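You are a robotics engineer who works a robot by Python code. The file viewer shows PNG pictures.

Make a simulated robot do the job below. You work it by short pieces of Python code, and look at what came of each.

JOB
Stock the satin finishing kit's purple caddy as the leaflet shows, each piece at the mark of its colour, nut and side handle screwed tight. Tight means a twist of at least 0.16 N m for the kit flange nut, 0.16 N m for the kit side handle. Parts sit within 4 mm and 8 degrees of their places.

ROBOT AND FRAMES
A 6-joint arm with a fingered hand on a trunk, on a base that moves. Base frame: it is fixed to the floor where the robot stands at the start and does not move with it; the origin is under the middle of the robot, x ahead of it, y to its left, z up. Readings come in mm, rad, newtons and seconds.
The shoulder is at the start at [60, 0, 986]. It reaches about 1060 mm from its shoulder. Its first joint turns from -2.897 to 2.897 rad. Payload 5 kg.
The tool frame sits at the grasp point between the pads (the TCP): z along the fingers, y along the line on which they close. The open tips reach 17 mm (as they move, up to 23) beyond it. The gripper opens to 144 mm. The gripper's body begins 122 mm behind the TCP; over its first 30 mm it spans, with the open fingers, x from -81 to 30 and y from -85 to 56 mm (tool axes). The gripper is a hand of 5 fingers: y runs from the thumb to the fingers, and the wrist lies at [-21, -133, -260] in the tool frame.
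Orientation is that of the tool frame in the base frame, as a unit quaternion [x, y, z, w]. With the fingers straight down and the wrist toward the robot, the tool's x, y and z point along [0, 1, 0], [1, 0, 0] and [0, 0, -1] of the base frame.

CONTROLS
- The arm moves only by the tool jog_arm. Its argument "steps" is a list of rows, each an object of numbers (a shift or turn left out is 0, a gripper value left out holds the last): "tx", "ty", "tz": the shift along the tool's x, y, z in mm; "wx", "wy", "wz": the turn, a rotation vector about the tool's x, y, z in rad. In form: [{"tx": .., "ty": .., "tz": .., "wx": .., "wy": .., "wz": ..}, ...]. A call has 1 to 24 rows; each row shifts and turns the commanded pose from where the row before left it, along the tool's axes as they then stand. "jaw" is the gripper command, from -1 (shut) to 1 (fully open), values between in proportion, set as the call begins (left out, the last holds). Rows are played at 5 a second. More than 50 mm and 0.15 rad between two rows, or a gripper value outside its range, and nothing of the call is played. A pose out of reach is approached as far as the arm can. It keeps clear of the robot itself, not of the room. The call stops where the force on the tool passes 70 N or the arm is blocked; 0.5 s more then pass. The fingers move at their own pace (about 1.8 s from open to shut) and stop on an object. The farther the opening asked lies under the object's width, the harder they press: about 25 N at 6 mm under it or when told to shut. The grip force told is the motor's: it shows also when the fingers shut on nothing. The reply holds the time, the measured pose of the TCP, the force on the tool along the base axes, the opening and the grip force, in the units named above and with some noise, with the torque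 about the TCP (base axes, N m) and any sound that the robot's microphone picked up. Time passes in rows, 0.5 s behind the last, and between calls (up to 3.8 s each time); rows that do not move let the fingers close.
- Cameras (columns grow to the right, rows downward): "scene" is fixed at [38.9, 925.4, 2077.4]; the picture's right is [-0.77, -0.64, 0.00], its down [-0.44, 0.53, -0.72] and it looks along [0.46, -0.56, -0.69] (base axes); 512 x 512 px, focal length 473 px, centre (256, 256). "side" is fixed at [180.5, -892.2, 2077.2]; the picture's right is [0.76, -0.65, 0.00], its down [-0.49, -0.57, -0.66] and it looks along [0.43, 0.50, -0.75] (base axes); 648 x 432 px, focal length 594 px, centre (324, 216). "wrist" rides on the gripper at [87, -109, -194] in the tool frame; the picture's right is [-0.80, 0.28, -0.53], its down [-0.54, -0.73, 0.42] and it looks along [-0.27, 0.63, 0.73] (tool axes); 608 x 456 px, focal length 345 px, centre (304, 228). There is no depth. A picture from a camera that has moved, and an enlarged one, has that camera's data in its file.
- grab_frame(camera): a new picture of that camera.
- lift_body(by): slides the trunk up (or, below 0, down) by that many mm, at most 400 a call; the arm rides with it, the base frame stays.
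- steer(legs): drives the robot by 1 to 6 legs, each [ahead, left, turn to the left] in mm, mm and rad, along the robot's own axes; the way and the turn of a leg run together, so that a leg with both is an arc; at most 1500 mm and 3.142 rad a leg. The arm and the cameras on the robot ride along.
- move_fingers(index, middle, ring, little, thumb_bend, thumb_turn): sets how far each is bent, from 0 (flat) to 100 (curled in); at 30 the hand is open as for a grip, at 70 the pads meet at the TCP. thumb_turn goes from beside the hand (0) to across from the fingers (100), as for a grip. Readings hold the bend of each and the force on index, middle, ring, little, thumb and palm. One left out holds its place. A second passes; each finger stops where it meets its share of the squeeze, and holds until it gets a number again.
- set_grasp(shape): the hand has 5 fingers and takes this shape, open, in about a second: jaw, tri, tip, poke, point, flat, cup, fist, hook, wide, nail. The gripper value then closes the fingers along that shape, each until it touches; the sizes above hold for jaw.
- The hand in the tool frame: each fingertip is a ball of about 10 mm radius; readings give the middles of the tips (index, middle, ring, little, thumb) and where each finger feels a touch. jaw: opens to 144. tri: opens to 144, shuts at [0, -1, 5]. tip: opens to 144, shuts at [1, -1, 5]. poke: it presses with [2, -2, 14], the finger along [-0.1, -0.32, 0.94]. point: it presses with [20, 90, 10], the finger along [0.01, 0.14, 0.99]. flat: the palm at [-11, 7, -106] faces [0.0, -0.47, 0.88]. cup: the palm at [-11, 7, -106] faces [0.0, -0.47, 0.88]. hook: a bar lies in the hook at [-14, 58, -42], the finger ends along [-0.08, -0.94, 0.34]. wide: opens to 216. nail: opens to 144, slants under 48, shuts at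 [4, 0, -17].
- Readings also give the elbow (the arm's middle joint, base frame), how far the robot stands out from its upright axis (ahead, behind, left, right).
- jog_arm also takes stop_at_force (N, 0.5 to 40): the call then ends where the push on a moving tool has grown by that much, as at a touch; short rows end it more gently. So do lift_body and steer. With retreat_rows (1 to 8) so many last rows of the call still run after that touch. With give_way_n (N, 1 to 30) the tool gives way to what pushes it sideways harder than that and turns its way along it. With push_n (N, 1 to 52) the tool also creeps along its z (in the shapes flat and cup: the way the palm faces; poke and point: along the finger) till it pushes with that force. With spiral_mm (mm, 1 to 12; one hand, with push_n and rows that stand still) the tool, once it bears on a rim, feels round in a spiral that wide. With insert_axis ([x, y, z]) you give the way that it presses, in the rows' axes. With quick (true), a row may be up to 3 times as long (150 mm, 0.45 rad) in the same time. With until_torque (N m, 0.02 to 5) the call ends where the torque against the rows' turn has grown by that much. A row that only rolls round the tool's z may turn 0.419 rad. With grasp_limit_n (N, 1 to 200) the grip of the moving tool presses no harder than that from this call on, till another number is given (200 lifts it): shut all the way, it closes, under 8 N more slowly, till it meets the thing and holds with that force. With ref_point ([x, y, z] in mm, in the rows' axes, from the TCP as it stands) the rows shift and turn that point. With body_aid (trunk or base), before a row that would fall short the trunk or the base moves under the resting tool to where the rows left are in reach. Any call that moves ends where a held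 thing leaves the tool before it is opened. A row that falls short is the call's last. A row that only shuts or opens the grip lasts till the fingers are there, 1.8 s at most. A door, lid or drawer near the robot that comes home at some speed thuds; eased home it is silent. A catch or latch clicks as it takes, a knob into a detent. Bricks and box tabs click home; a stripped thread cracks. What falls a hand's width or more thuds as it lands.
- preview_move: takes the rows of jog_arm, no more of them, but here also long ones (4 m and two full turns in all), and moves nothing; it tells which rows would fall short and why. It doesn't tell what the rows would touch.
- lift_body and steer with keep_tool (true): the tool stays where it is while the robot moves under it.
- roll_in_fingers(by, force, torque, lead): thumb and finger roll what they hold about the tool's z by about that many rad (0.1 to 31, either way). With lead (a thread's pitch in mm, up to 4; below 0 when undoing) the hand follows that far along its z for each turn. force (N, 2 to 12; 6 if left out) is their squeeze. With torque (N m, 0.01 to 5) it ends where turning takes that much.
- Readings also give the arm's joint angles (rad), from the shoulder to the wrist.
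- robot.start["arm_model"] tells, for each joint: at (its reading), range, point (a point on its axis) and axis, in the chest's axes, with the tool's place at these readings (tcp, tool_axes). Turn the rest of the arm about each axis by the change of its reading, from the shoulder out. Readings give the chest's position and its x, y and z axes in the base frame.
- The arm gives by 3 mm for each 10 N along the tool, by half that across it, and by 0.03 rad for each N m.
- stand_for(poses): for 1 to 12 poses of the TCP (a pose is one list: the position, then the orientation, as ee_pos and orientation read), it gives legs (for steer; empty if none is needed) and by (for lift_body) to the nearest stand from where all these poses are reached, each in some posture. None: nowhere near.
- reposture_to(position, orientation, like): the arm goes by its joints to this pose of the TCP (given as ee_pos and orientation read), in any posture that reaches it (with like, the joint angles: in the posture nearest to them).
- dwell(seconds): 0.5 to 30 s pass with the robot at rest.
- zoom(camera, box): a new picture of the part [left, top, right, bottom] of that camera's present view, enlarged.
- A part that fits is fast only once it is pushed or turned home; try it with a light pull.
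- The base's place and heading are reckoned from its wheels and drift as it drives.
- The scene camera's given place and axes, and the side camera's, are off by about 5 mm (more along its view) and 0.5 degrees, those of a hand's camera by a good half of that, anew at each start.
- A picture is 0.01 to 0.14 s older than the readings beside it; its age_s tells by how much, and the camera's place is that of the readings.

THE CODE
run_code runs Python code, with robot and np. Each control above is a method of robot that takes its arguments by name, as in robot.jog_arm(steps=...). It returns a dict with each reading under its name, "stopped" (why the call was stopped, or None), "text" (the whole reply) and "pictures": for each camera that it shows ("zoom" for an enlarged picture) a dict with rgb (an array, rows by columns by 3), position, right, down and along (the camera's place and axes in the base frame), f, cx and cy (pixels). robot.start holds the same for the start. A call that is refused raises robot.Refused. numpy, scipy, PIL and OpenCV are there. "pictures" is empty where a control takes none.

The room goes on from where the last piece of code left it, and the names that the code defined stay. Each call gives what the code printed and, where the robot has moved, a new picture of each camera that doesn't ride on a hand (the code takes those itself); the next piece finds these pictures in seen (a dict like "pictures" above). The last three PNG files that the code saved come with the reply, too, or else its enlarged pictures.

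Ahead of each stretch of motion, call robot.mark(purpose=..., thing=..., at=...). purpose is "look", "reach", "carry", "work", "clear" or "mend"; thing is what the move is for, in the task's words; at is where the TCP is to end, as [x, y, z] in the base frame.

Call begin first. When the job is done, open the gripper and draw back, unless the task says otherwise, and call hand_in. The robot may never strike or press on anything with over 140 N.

Request:
begin()

```text
The code runs in /workdir/runs/start0.
t: 0.0
ee_pos: [315.7, -389.8, 1196.6]
orientation: [0.707, 0.707, 0.0, 0.0]
force: [0.3, -0.8, -0.1]
moment: [0.01, 0.04, 0.01]
grip_width: 143.5
finger_force: 0.0
shape: jaw
bend: [30.0, 30.0, 30.0, 30.0, 30.0, 97.0]
finger forces: [0.0, 0.1, 0.0, 0.0, 0.0, 0.1]
fingertips: [[9.1, 81.4, 5.0], [-15.7, 81.7, 6.5], [-38.6, 82.8, 0.4], [-60.5, 80.1, -25.5], [0.0, -82.3, 2.7]]
joint angles: [1.283, -0.017, 0.0, 1.396, 0.01, 1.888, -1.833]
elbow: [71.6, -33.3, 1339.8]
trunk travel left (down, up): [-395.0, 195.0]
robot x, y, heading: [-0.6, 0.6, -0.001]
stands out: [423.0, 319.0, 319.0, 479.0]
chest position: [0.8, 0.5, 987.4]
chest axes: [[1.0, 0.0, 0.0], [0.0, 1.0, 0.0006], [0.0, -0.0006, 1.0]]
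at 0 s; pictures: scene, side
```

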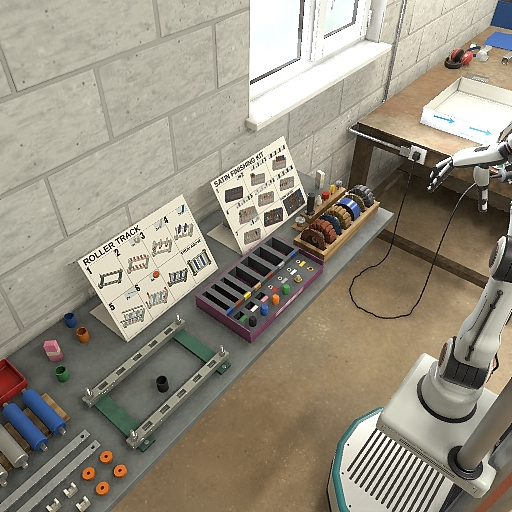

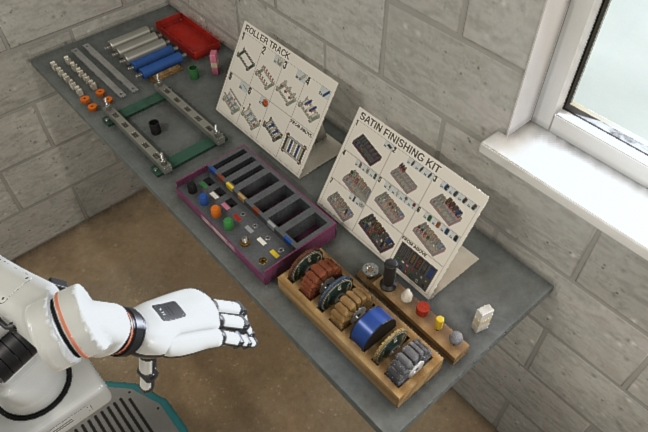

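```python
import numpy as np, cv2, json
from PIL import Image
print(robot.start.keys())
for k,v in robot.start.items():
    if k not in('pictures','text'): print(k,v)
def save(p,name,scale=1):
    im=Image.fromarray(p['rgb'] if isinstance(p,dict) else p)
    if scale!=1: im=im.resize((int(im.width*scale),int(im.height*scale)),Image.LANCZOS)
    im.save(name)
z=robot.zoom(camera='side',box=[310,100,500,310])
print(z['text']); p=z['pictures']['zoom']; print(p['rgb'].shape,{k:v for k,v in p.items() if k!='rgb'})
save(p,'a.png')
z=robot.zoom(camera='scene',box=[200,125,320,260]); save(z['pictures']['zoom'],'b.png')
```

```text
dict_keys(['stopped', 'text', 't', 'ee_pos', 'orientation', 'force', 'moment', 'grip_width', 'finger_force', 'shape', 'bend', 'finger forces', 'fingertips', 'joint angles', 'elbow', 'trunk travel left (down, up)', 'robot x, y, heading', 'stands out', 'chest position', 'chest axes', 'pictures', 'arm_model'])
stopped None
t 0.0
ee_pos [315.7, -389.8, 1196.6]
orientation [0.707, 0.707, 0.0, 0.0]
force [0.3, -0.8, -0.1]
moment [0.01, 0.04, 0.01]
grip_width 143.5
finger_force 0.0
shape jaw
bend [30.0, 30.0, 30.0, 30.0, 30.0, 97.0]
finger forces [0.0, 0.1, 0.0, 0.0, 0.0, 0.1]
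fingertips [[9.1, 81.4, 5.0], [-15.7, 81.7, 6.5], [-38.6, 82.8, 0.4], [-60.5, 80.1, -25.5], [0.0, -82.3, 2.7]]
joint angles [1.283, -0.017, 0.0, 1.396, 0.01, 1.888, -1.833]
elbow [71.6, -33.3, 1339.8]
trunk travel left (down, up) [-395.0, 195.0]
robot x, y, heading [-0.6, 0.6, -0.001]
stands out [423.0, 319.0, 319.0, 479.0]
chest position [0.8, 0.5, 987.4]
chest axes [[1.0, 0.0, 0.0], [0.0, 1.0, 0.0006], [0.0, -0.0006, 1.0]]
arm_model {'at': [1.28334, -0.01728, 0.0, 1.39696, 0.01065, 1.88845, -1.83225], 'range': [[-2.86234, 2.86234], [-1.46608, 2.05949], [0.0, 0.0], [0.03491, 2.56563], [-2.86234, 2.86234], [-2.86234, 2.86234], [-3.00197, 3.00197]], 'point': [[60.0, 0.5, -171.4], [60.0, 0.6, 0.2], [59.4, 2.4, 106.3], [69.3, -30.9, 354.6], [103.8, -147.4, 418.0], [181.4, -410.0, 471.1], [223.6, -410.0, 415.2]], 'axis': [[0.0, -0.0006, -1.0], [0.9589, 0.2836, -0.0001], [0.0, 0.0, 0.0], [0.9589, 0.2836, -0.0001], [0.2784, -0.9414, 0.1904], [0.9691, -0.2236, 0.1042], [0.6019, -0.0004, -0.7986]], 'slides': [False, False, False, False, False, False, False], 'tcp': [314.8, -388.9, 210.9], 'tool_axes': [[-0.0001, 1.0, -0.0006], [1.0, 0.0001, 0.0001], [0.0001, -0.0006, -1.0]]}
2.06 times; it has an f, cx and cy of its own
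(432, 648, 3) {'position': array([ 180.5, -892.2, 2077.2]), 'right': array([ 0.759 , -0.6511,  0.    ]), 'down': array([-0.4901, -0.5713, -0.6583]), 'along': array([ 0.4286,  0.4996, -0.7528]), 'f': 1220.8, 'cx': 157.4, 'cy': 238.6, 'age_s': 0.063}
at 0 s; pictures: a.png, b.png
```

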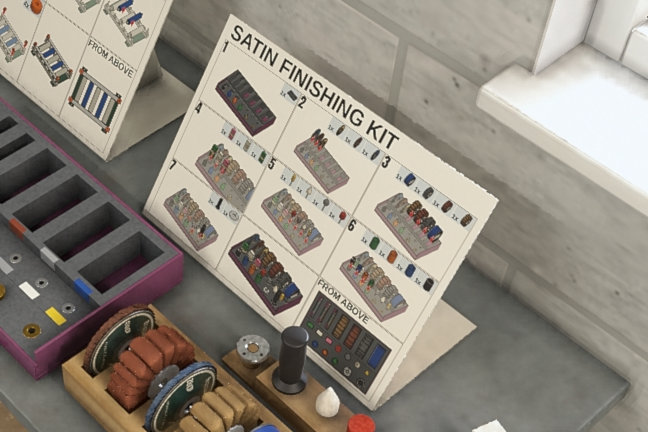

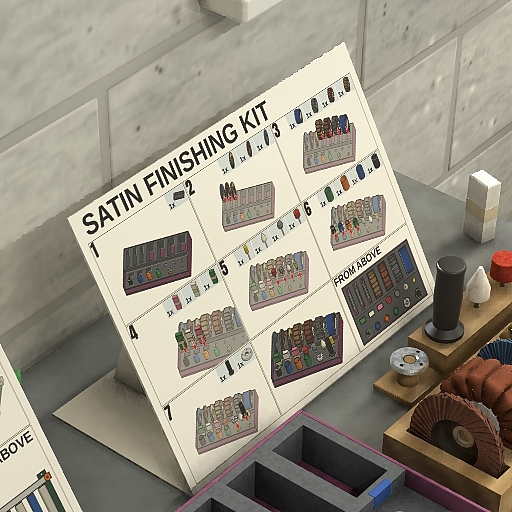

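```python
def Z(cam,box):
    return robot.zoom(camera=cam,box=[float(b) for b in box])['pictures']['zoom']
def leaf(cam,boxes):
    return [Z(cam,b) for b in boxes]
ps=leaf('scene',[[210,160,295,245],[235,130,320,215],[225,175,310,260]])
for i,p in enumerate(ps): save(p,f'{"abc"[i]}.png',2)
print(ps[0]['f'])
```

```text
2851.2
at 0 s; pictures: a.png, b.png, c.png
```

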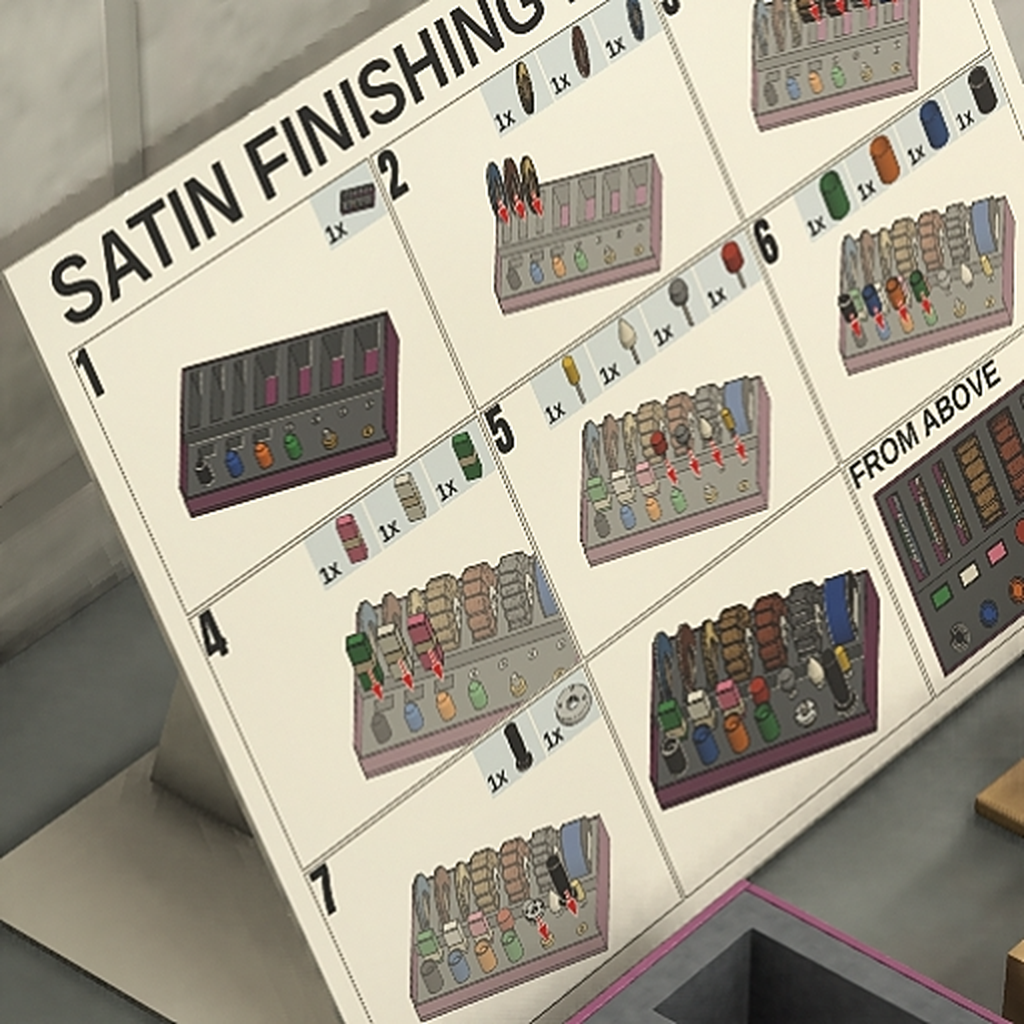

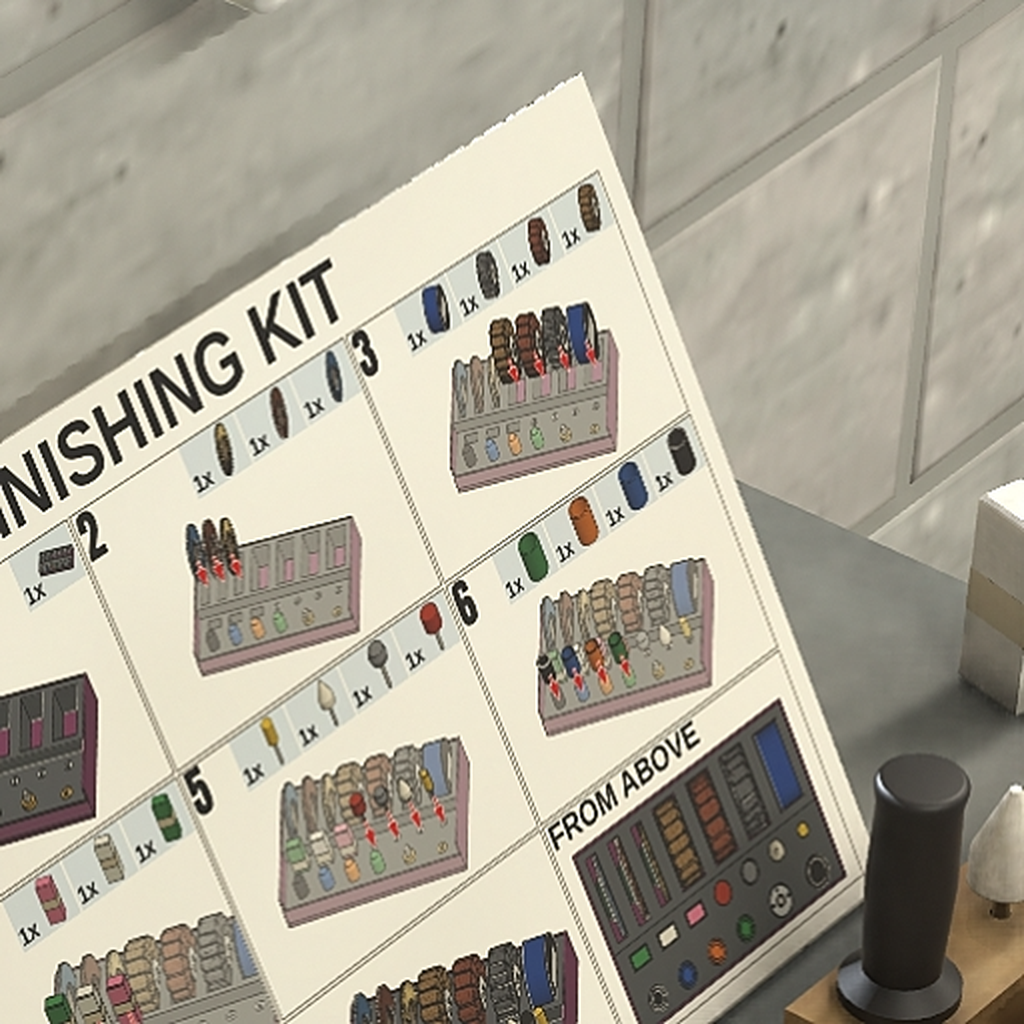

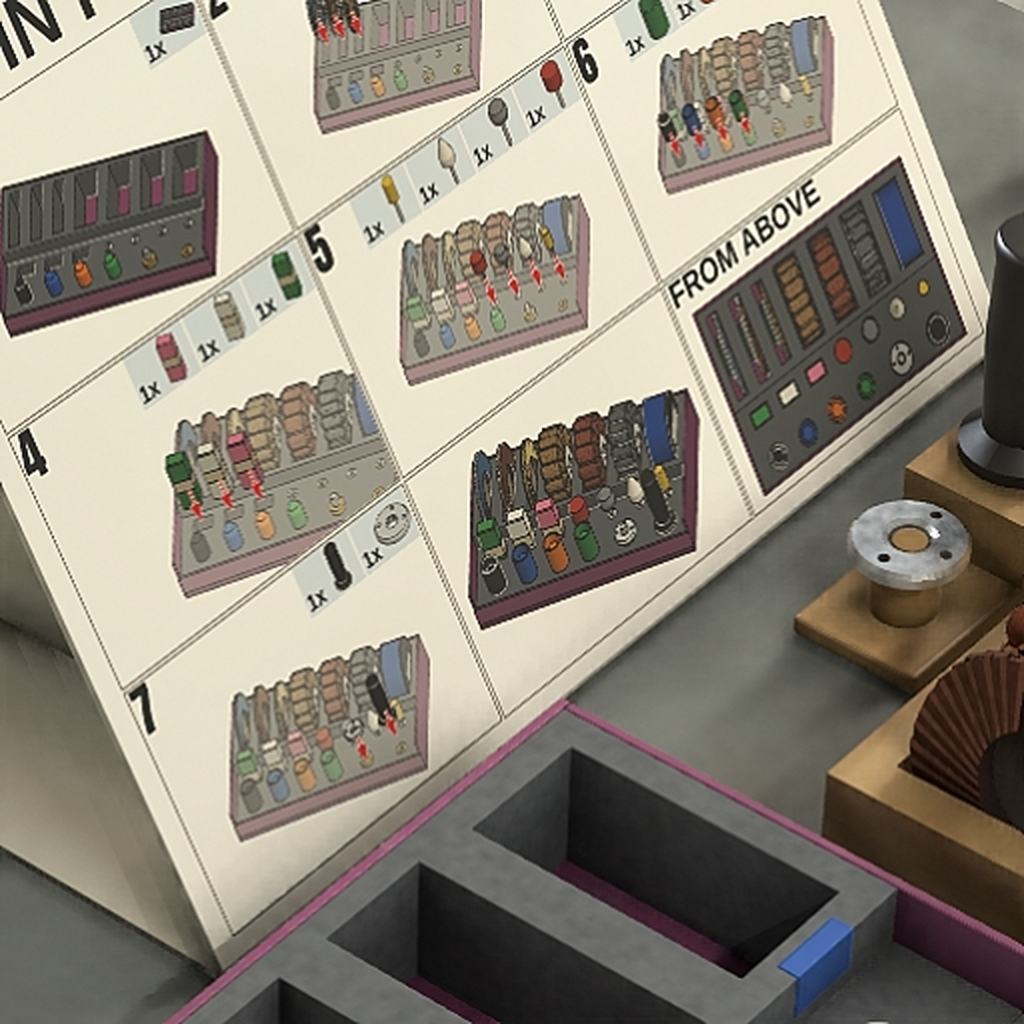

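```python
save(Z('scene',[190,225,330,365]),'a.png',2)
save(Z('scene',[285,160,390,265]),'b.png',2)
save(Z('side',[165,135,365,290]),'c.png',2)
```

```text
at 0 s; pictures: a.png, b.png, c.png
```

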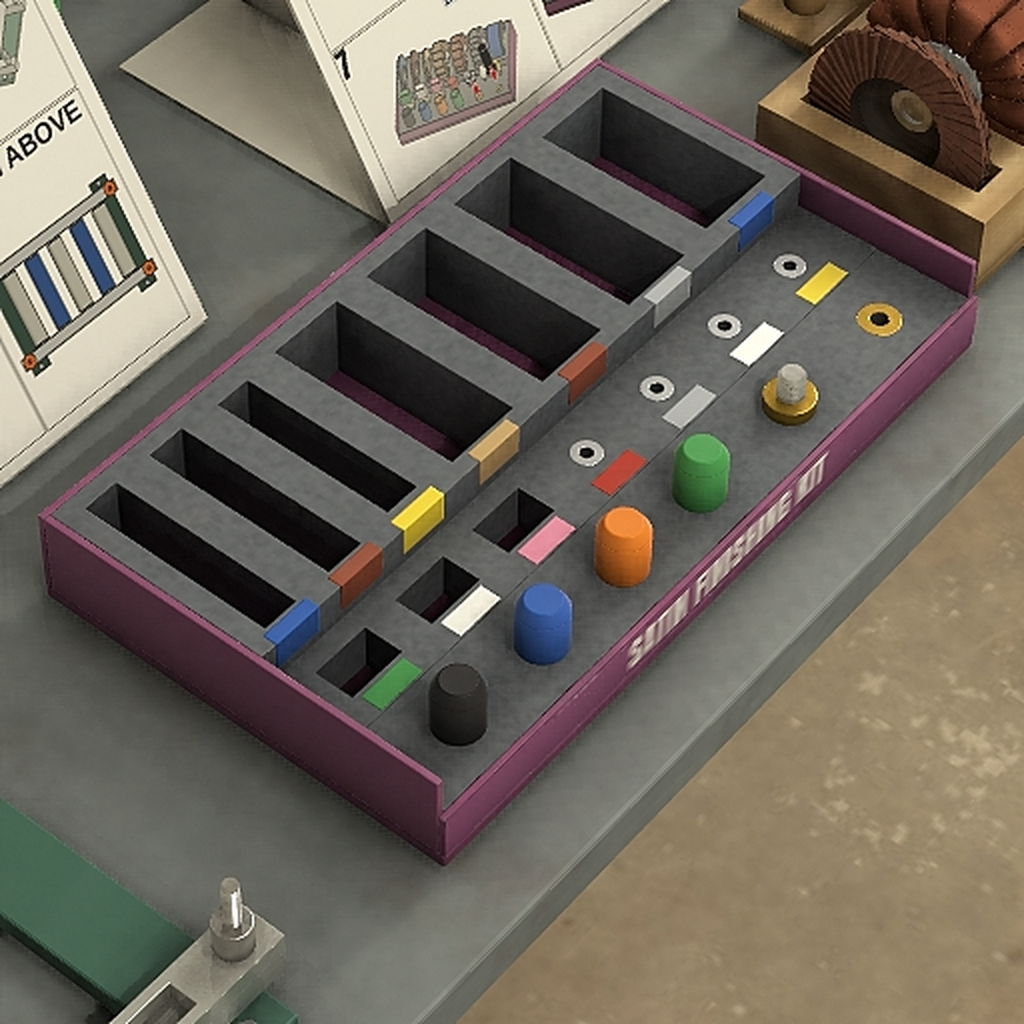

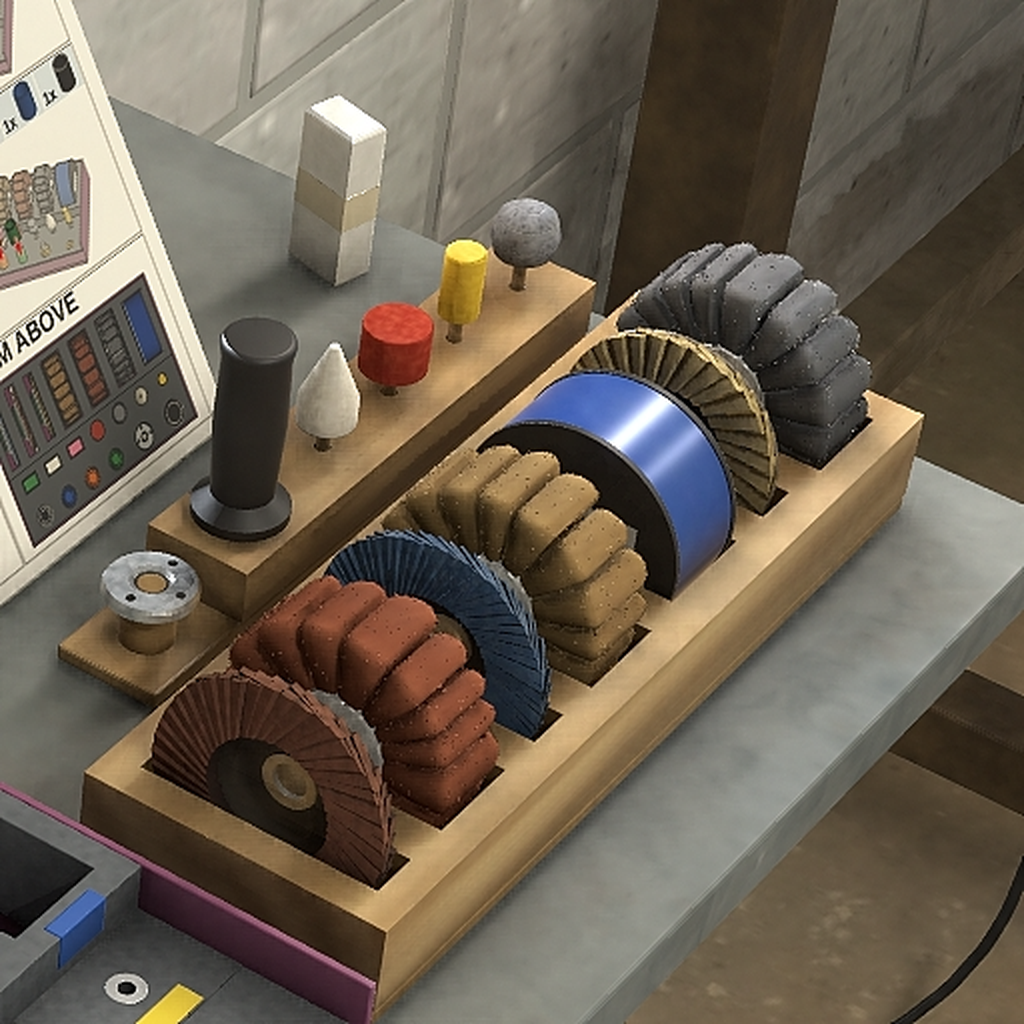

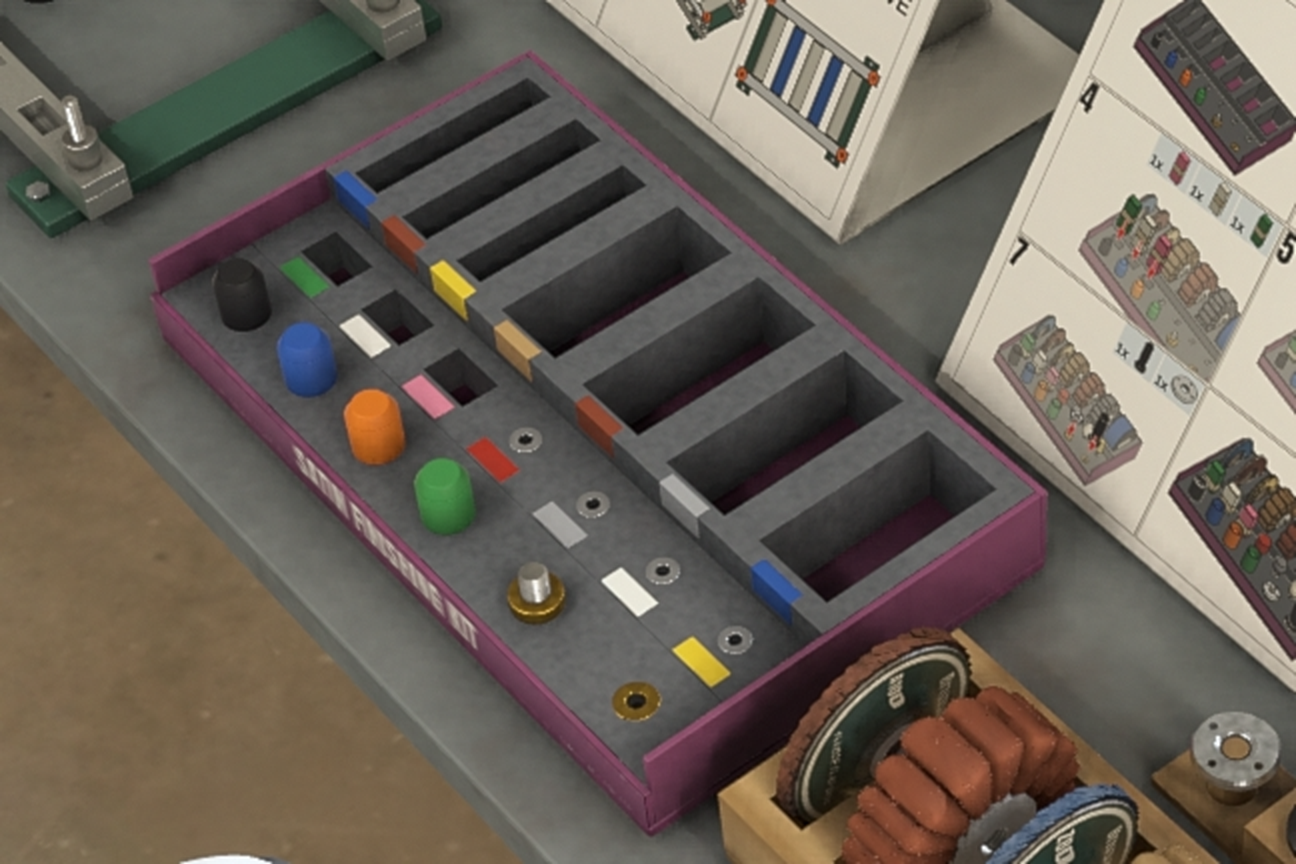

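```python
save(Z('side',[265,240,515,410]),'a.png',2)
save(Z('scene',[20,290,200,470]),'b.png',2)
save(Z('side',[80,10,290,180]),'c.png',2)
```

```text
at 0 s; pictures: a.png, b.png, c.png
```

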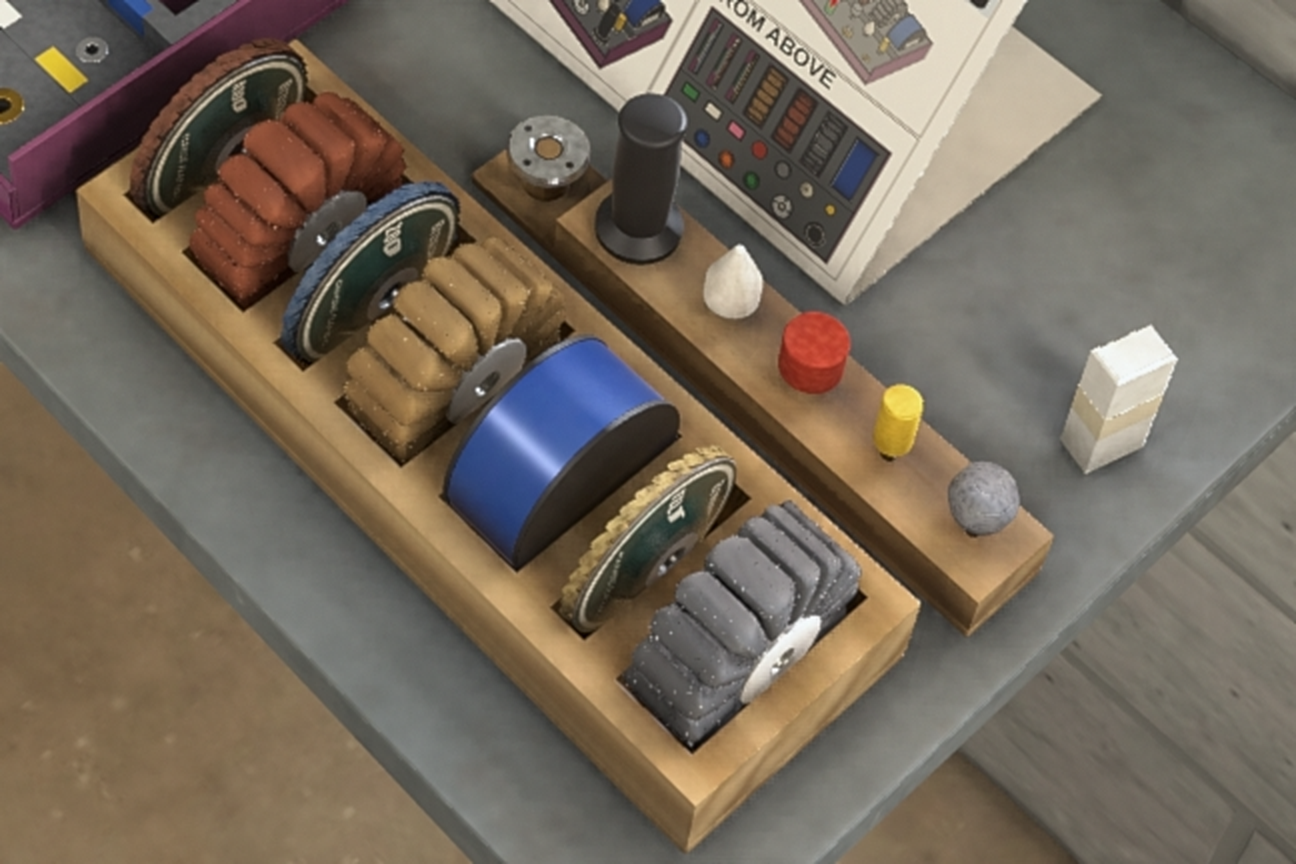

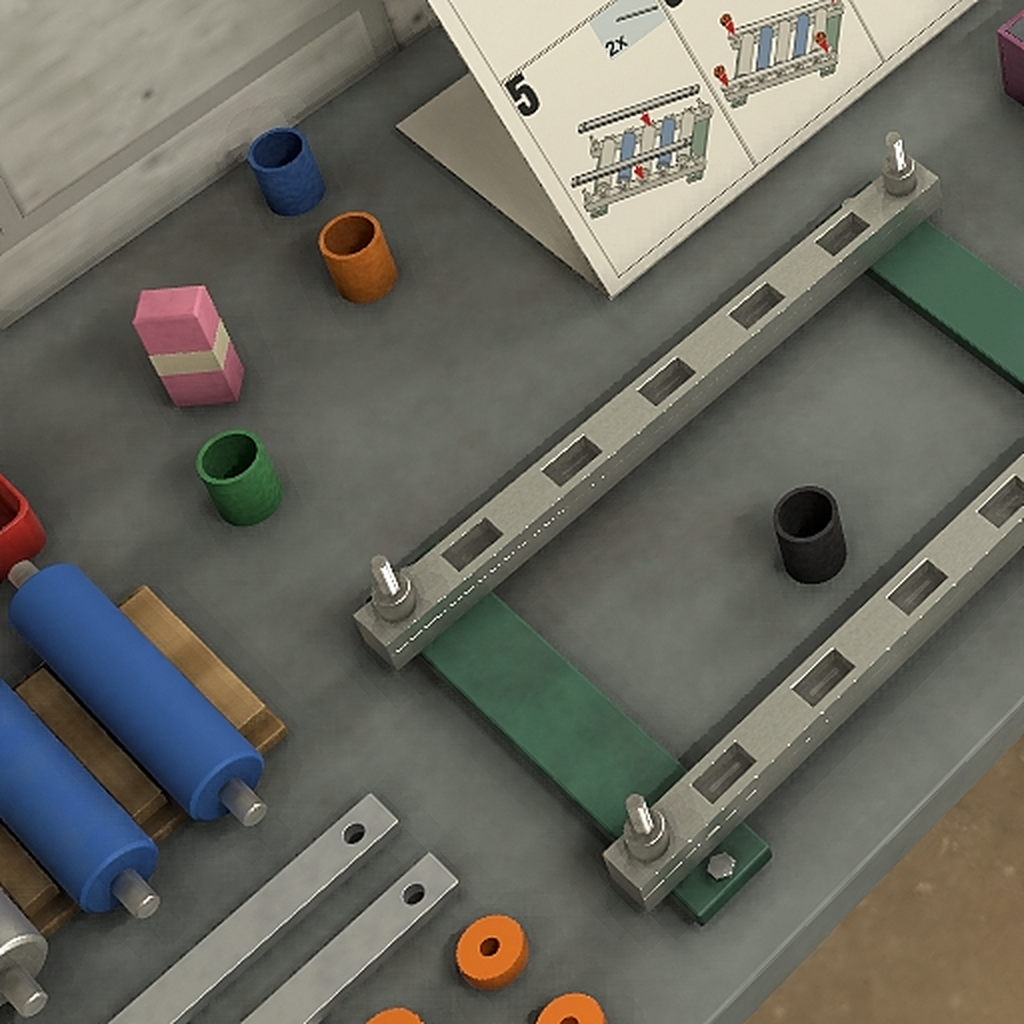

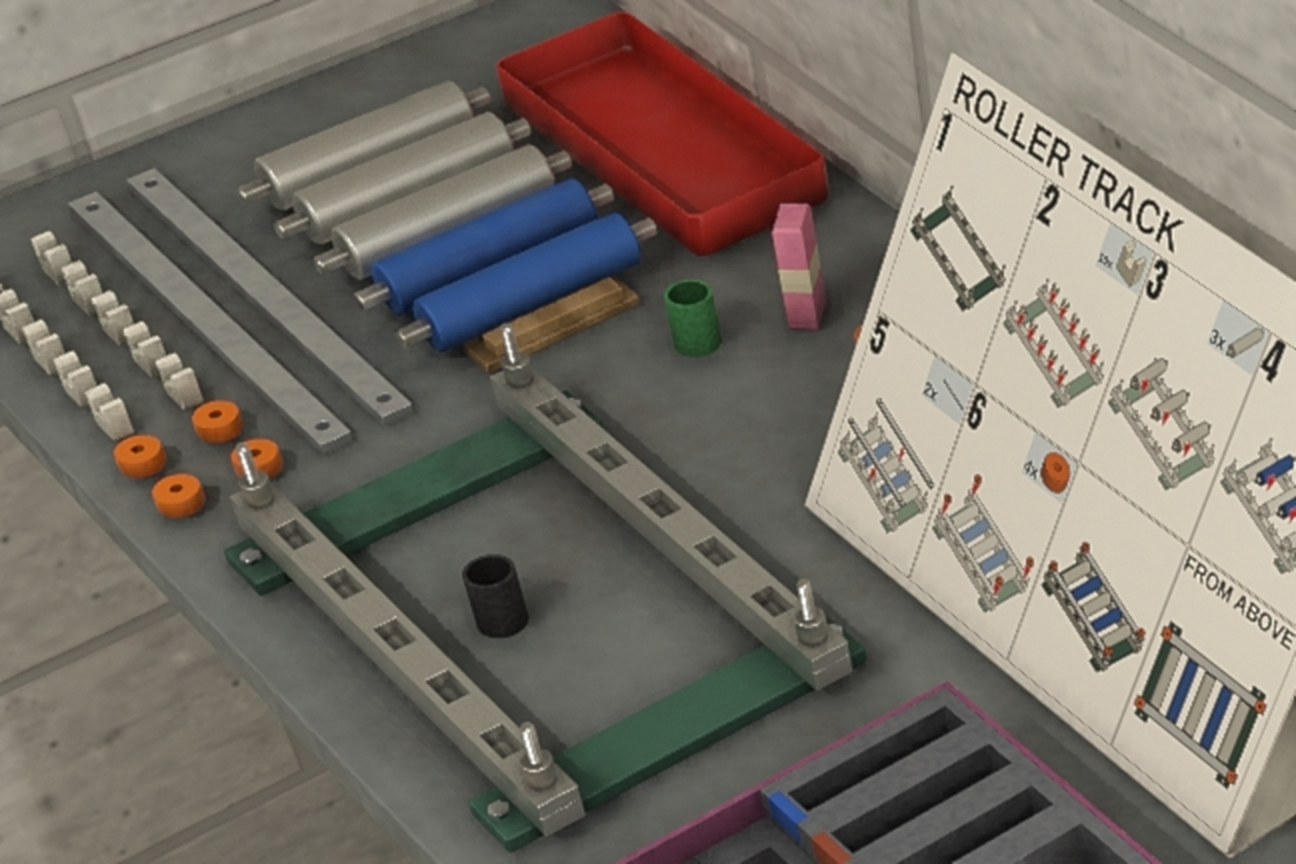

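```python
save(Z('scene',[160,185,245,270]),'a.png',2)
save(Z('side',[270,70,400,180]),'b.png',2)
save(Z('scene',[330,0,512,182]),'c.png',2)
```

```text
at 0 s; pictures: a.png, b.png, c.png
```

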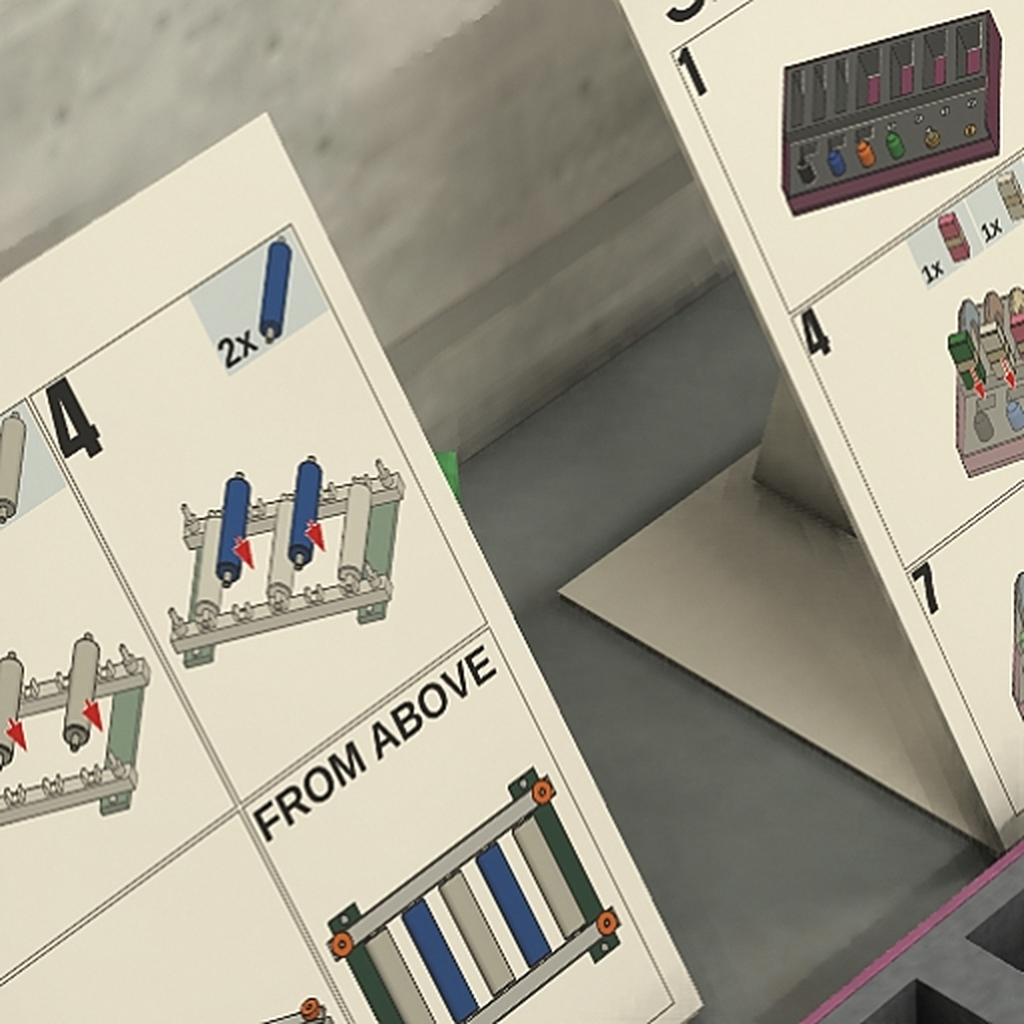

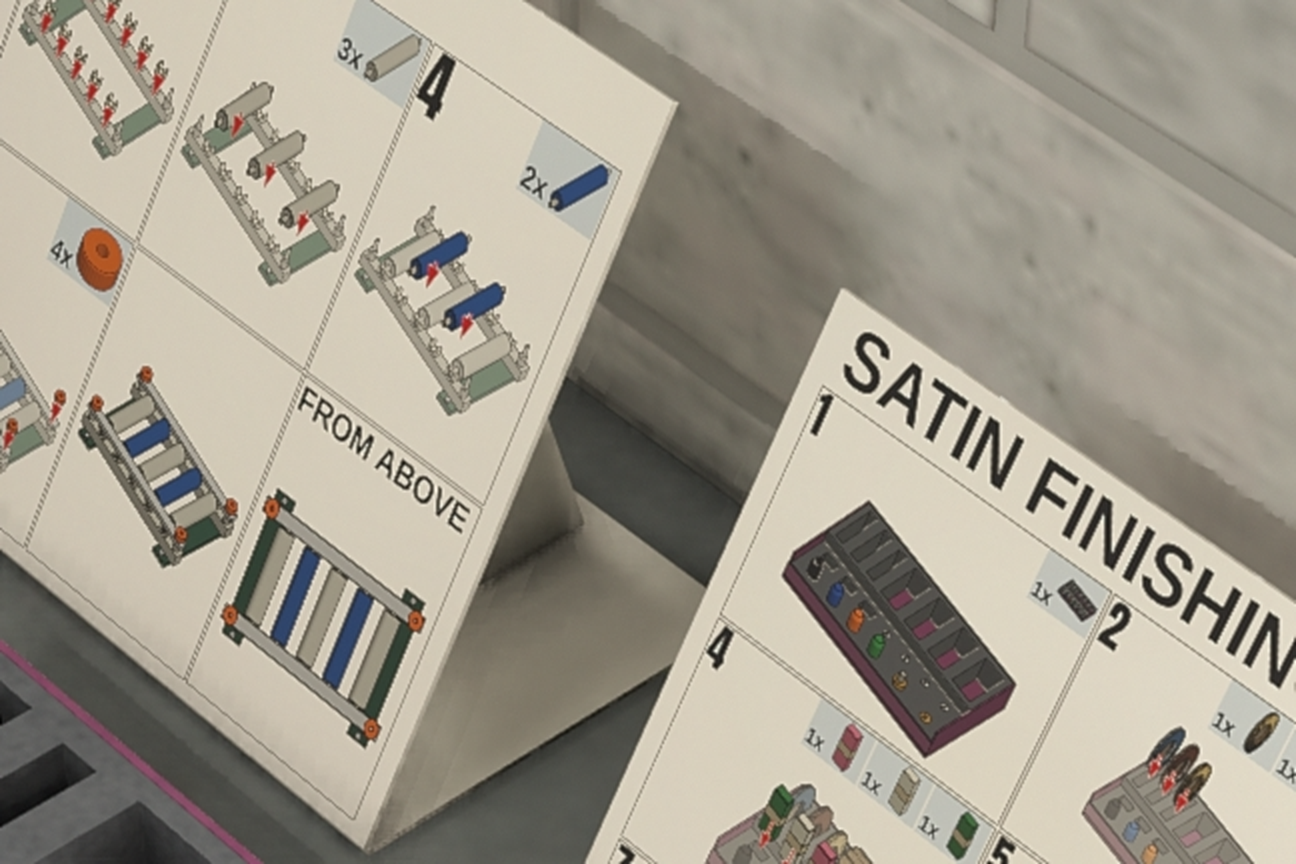

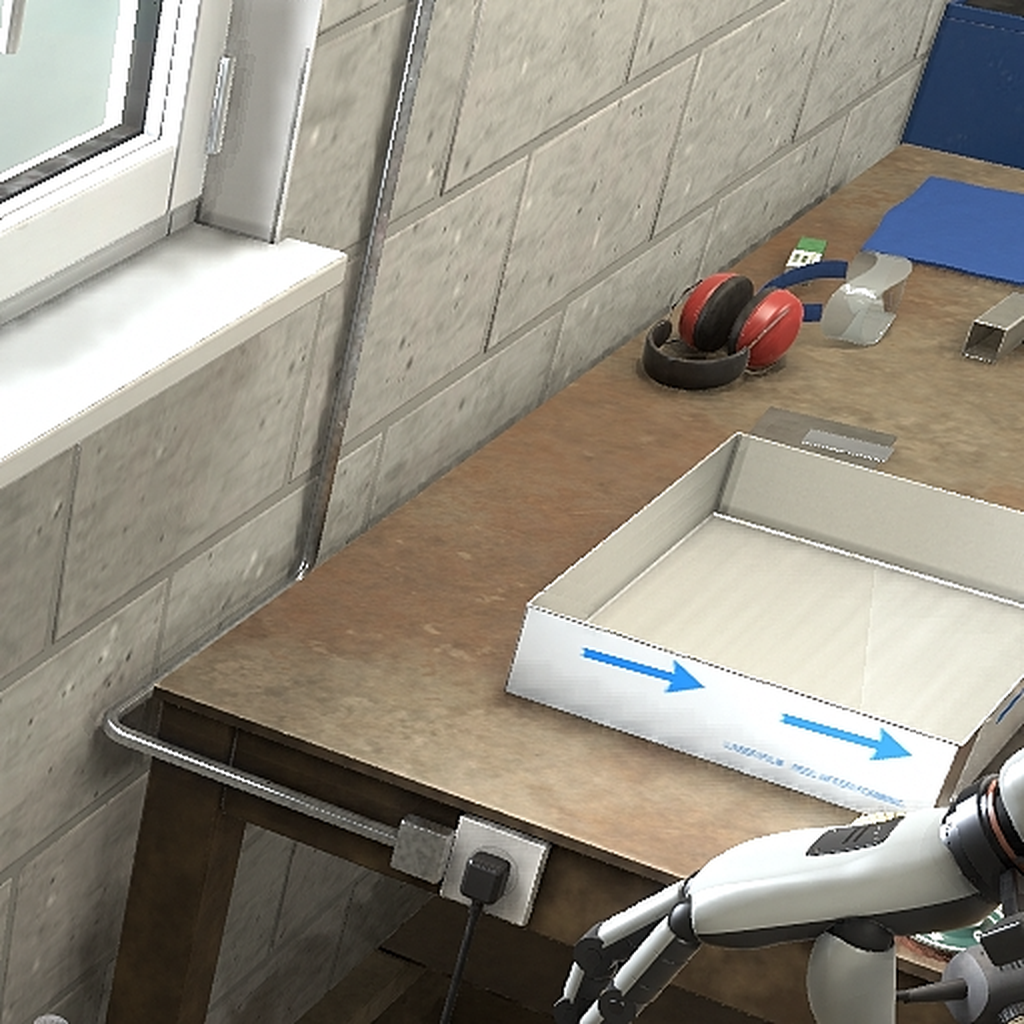

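```python
from scipy.spatial.transform import Rotation as Rot
from scipy.optimize import least_squares
np.set_printoptions(precision=2,suppress=True,linewidth=160)
def ray(p,uv,s=1):
    u=(uv[0]+0.0)/s; v=uv[1]/s
    d=np.array(p['along'])+np.array(p['right'])*(u-p['cx'])/p['f']+np.array(p['down'])*(v-p['cy'])/p['f']
    return np.array(p['position'],float),d/np.linalg.norm(d)
def proj(p,X,s=1):
    X=np.asarray(X,float); d=X-np.array(p['position'])
    z=d@np.array(p['along'])
    return np.stack([(d@np.array(p['right']))/z*p['f']+p['cx'],(d@np.array(p['down']))/z*p['f']+p['cy']],-1)*s
def tri(rays):
    A=np.zeros((3,3));b=np.zeros(3)
    for o,d in rays:
        M=np.eye(3)-np.outer(d,d);A+=M;b+=M@o
    X=np.linalg.solve(A,b)
    return X,[np.linalg.norm(np.cross(X-o,d)) for o,d in rays]
def onz(p,uv,z,s=1):
    o,d=ray(p,uv,s); return o+d*(z-o[2])/d[2]
S={}
S['sc_caddy']=Z('scene',[190,225,330,365]); S['sd_caddy']=Z('side',[165,135,365,290])
S['sc_rack']=Z('scene',[285,160,390,265]); S['sd_rack']=Z('side',[265,240,515,410])
S['sc_left']=Z('scene',[20,290,200,470]); S['sd_left']=Z('side',[80,10,290,180])
S['sc_gb']=Z('scene',[160,185,245,270]); S['sd_gb']=Z('side',[270,70,400,180])
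S['sc']=robot.start['pictures']['scene'];S['sd']=robot.start['pictures']['side']
pairs={
'cad_BL':('sc_caddy',(40,517),'sd_caddy',(529,53)),
'cad_BR':('sc_caddy',(600,62),'sd_caddy',(1047,492)),
'cad_FLtop':('sc_caddy',(441,782),'sd_caddy',(151,263)),
'cad_FRtop':('sc_caddy',(976,262),'sd_caddy',(646,760)),
'h_red':('sc_caddy',(587,453),'sd_caddy',(525,440)),
'h_grey':('sc_caddy',(657,388),'sd_caddy',(592.5,504)),
'h_white':('sc_caddy',(724,325),'sd_caddy',(662.5,571)),
'h_yel':('sc_caddy',(789.5,265),'sd_caddy',(735,640)),
'h_handle':('sc_caddy',(879,319),'sd_caddy',(636,701)),
'stud':('sc_caddy',(792,372),'sd_caddy',(533,570)),
'p_green':('sc_caddy',(703,449),'sd_caddy',(442,473)),
'p_or':('sc_caddy',(624,521),'sd_caddy',(372,403)),
'p_blue':('sc_caddy',(544,599),'sd_caddy',(304,336)),
'p_black':('sc_caddy',(459,680),'sd_caddy',(238,270)),
's7_BR':('sc_caddy',(604,89),'sd_caddy',(995,489)),
's7_BL':('sc_caddy',(541,136),'sd_caddy',(926,431)),
's7_FR':('sc_caddy',(765,175),'sd_caddy',(828,603)),
's7_FL':('sc_caddy',(706,226),'sd_caddy',(760,541)),
's1_BL':('sc_caddy',(86,506),'sd_caddy',(530,77)),
's1_BR':('sc_caddy',(118,483),'sd_caddy',(550,95)),
'nut':('sc_rack',(151,582),'sd_rack',(549,148)),
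'handle':('sc_rack',(259,339),'sd_rack',(653,119)),
'white_tip':('sc_rack',(335,344),'sd_rack',(740,245)),
'red_top':('sc_rack',(397,323),'sd_rack',(816,334)),
'yel_top':('sc_rack',(465,252),'sd_rack',(903,400)),
'grey_c':('sc_rack',(526,232),'sd_rack',(983,497)),
'wbar_top':('sc_rack',(345,118),'sd_rack',(1134,355)),
'rack_FL':('sc_rack',(386,933),'sd_rack',(78,190)),
'rack_FR':('sc_rack',(924,414),'sd_rack',(694,808)),
'rack_BL':('sc_rack',(85,772),'sd_rack',(297,40)),
'prack_BR':('sc_rack',(548,260),'sd_rack',(1054,538)),
'prack_FR':('sc_rack',(596,283),'sd_rack',(976,601)),
'sl_black':('sc_left',(806,513),'sd_left',(490,572)),
'sl_green':('sc_left',(230,456),'sd_left',(689,294)),
'pink_top':('sc_left',(172,304),'sd_left',(793,219)),
'rt_pin1':('sc_left',(381,560),'sd_left',(507,328)),
'rt_pin2':('sc_left',(893,135),'sd_left',(805,582)),
'rt_pin3':('sc_left',(635,799),'sd_left',(244,447)),
'rt_leaf_BL':('sc_left',(612,296),'sd_left',(806,507)),
'rt_leaf_TR':('sc_gb',(268,113),'sd_gb',(677,102)),
'rt_leaf_BR':('sc_gb',(704,1008),'sd_gb',(368,850)),
}
for k,(a,ua,b,ub) in pairs.items():
    X,e=tri([ray(S[a],ua,2),ray(S[b],ub,2)]); print(k,X,np.round(e[0],1))
```

```text
cad_BL [854.24 254.91 901.53] 1.6
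cad_BR [ 857.01 -152.83  901.54] 1.2
cad_FLtop [620.9  251.37 900.21] 0.9
cad_FRtop [ 623.76 -153.47  901.12] 0.2
h_red [702.17  50.24 879.7 ] 0.4
h_grey [702.67  -3.86 879.86] 0.3
h_white [703.33 -58.1  879.78] 0.4
h_yel [ 703.74 -112.31  879.7 ] 0.1
h_handle [ 648.58 -110.35  879.02] 0.0
stud [648.16 -35.14 902.54] 0.2
p_green [647.48  35.52 908.81] 0.2
p_or [647.62  93.44 909.19] 0.2
p_blue [646.93 151.48 908.99] 0.0
p_black [646.53 210.07 909.26] 0.1
s7_BR [ 840.25 -136.03  902.82] 0.2
s7_BL [840.62 -86.89 903.04] 1.3
s7_FR [ 738.97 -137.44  901.75] 0.1
s7_FL [738.53 -88.69 902.19] 0.5
s1_BL [842.44 237.65 902.98] 1.2
s1_BR [841.26 218.62 903.66] 0.6
nut [ 833.91 -307.38  882.51] 0.3
handle [ 832.74 -369.42  970.06] 0.7
white_tip [ 832.97 -428.93  934.14] 1.3
red_top [ 833.39 -478.14  917.27] 1.7
yel_top [ 833.36 -529.31  925.35] 1.3
grey_c [ 832.59 -579.76  908.81] 1.4
wbar_top [ 929.29 -580.63  925.46] 0.8
rack_FL [ 639.29 -184.68  894.34] 0.6
rack_FR [ 642.09 -593.77  893.74] 0.8
rack_BL [ 777.31 -184.31  895.65] 0.3
prack_BR [ 843.98 -608.34  882.09] 11.6
prack_FR [ 807.59 -603.89  879.84] 1.3
sl_black [712.07 534.92 884.63] 1.8
sl_green [960.43 701.09 886.19] 3.1
pink_top [1032.58  675.16  925.79] 2.4
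rt_pin1 [826.61 695.13 923.47] 2.6
rt_pin2 [829.45 358.25 924.9 ] 1.4
rt_pin3 [641.   694.35 921.48] 1.9
rt_leaf_BL [914.29 500.5  851.24] 2.8
rt_leaf_TR [1066.81   80.14 1115.2 ] 0.5
rt_leaf_BR [919.65  79.23 850.79] 0.2
at 0 s; pictures: 021_zoom.png, 022_zoom.png, 023_zoom.png
```

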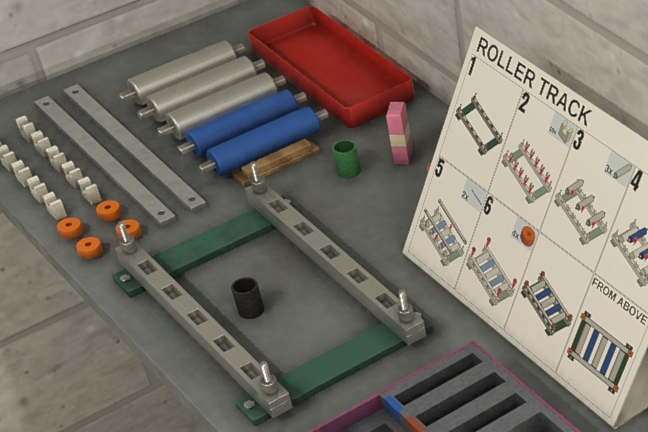

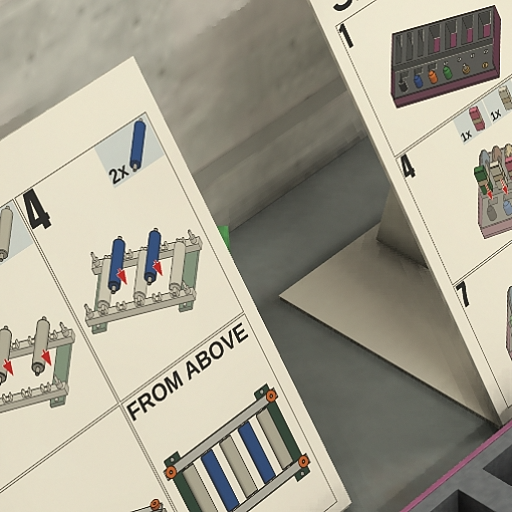

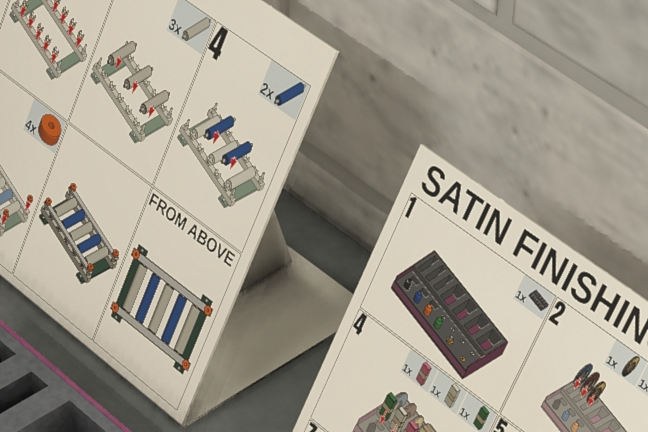

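```python
r=robot.grab_frame(camera='wrist'); p=r['pictures']['wrist']; save(p,'a.png',2); S['w0']=p
print({k:v for k,v in p.items() if k!='rgb'})
S['sd_hand']=Z('side',[30,260,280,420]); save(S['sd_hand'],'b.png',2)
S['sc_hand']=Z('scene',[410,120,512,222]); save(S['sc_hand'],'c.png',2)
```

```text
{'position': array([ 206.8, -302.3, 1389.2]), 'right': array([ 0.28, -0.8 ,  0.53]), 'down': array([-0.73, -0.54, -0.42]), 'along': array([ 0.63, -0.27, -0.73]), 'f': 344.9, 'cx': 304.0, 'cy': 228.0, 'age_s': 0.025}
at 0 s; pictures: a.png, b.png, c.png
```

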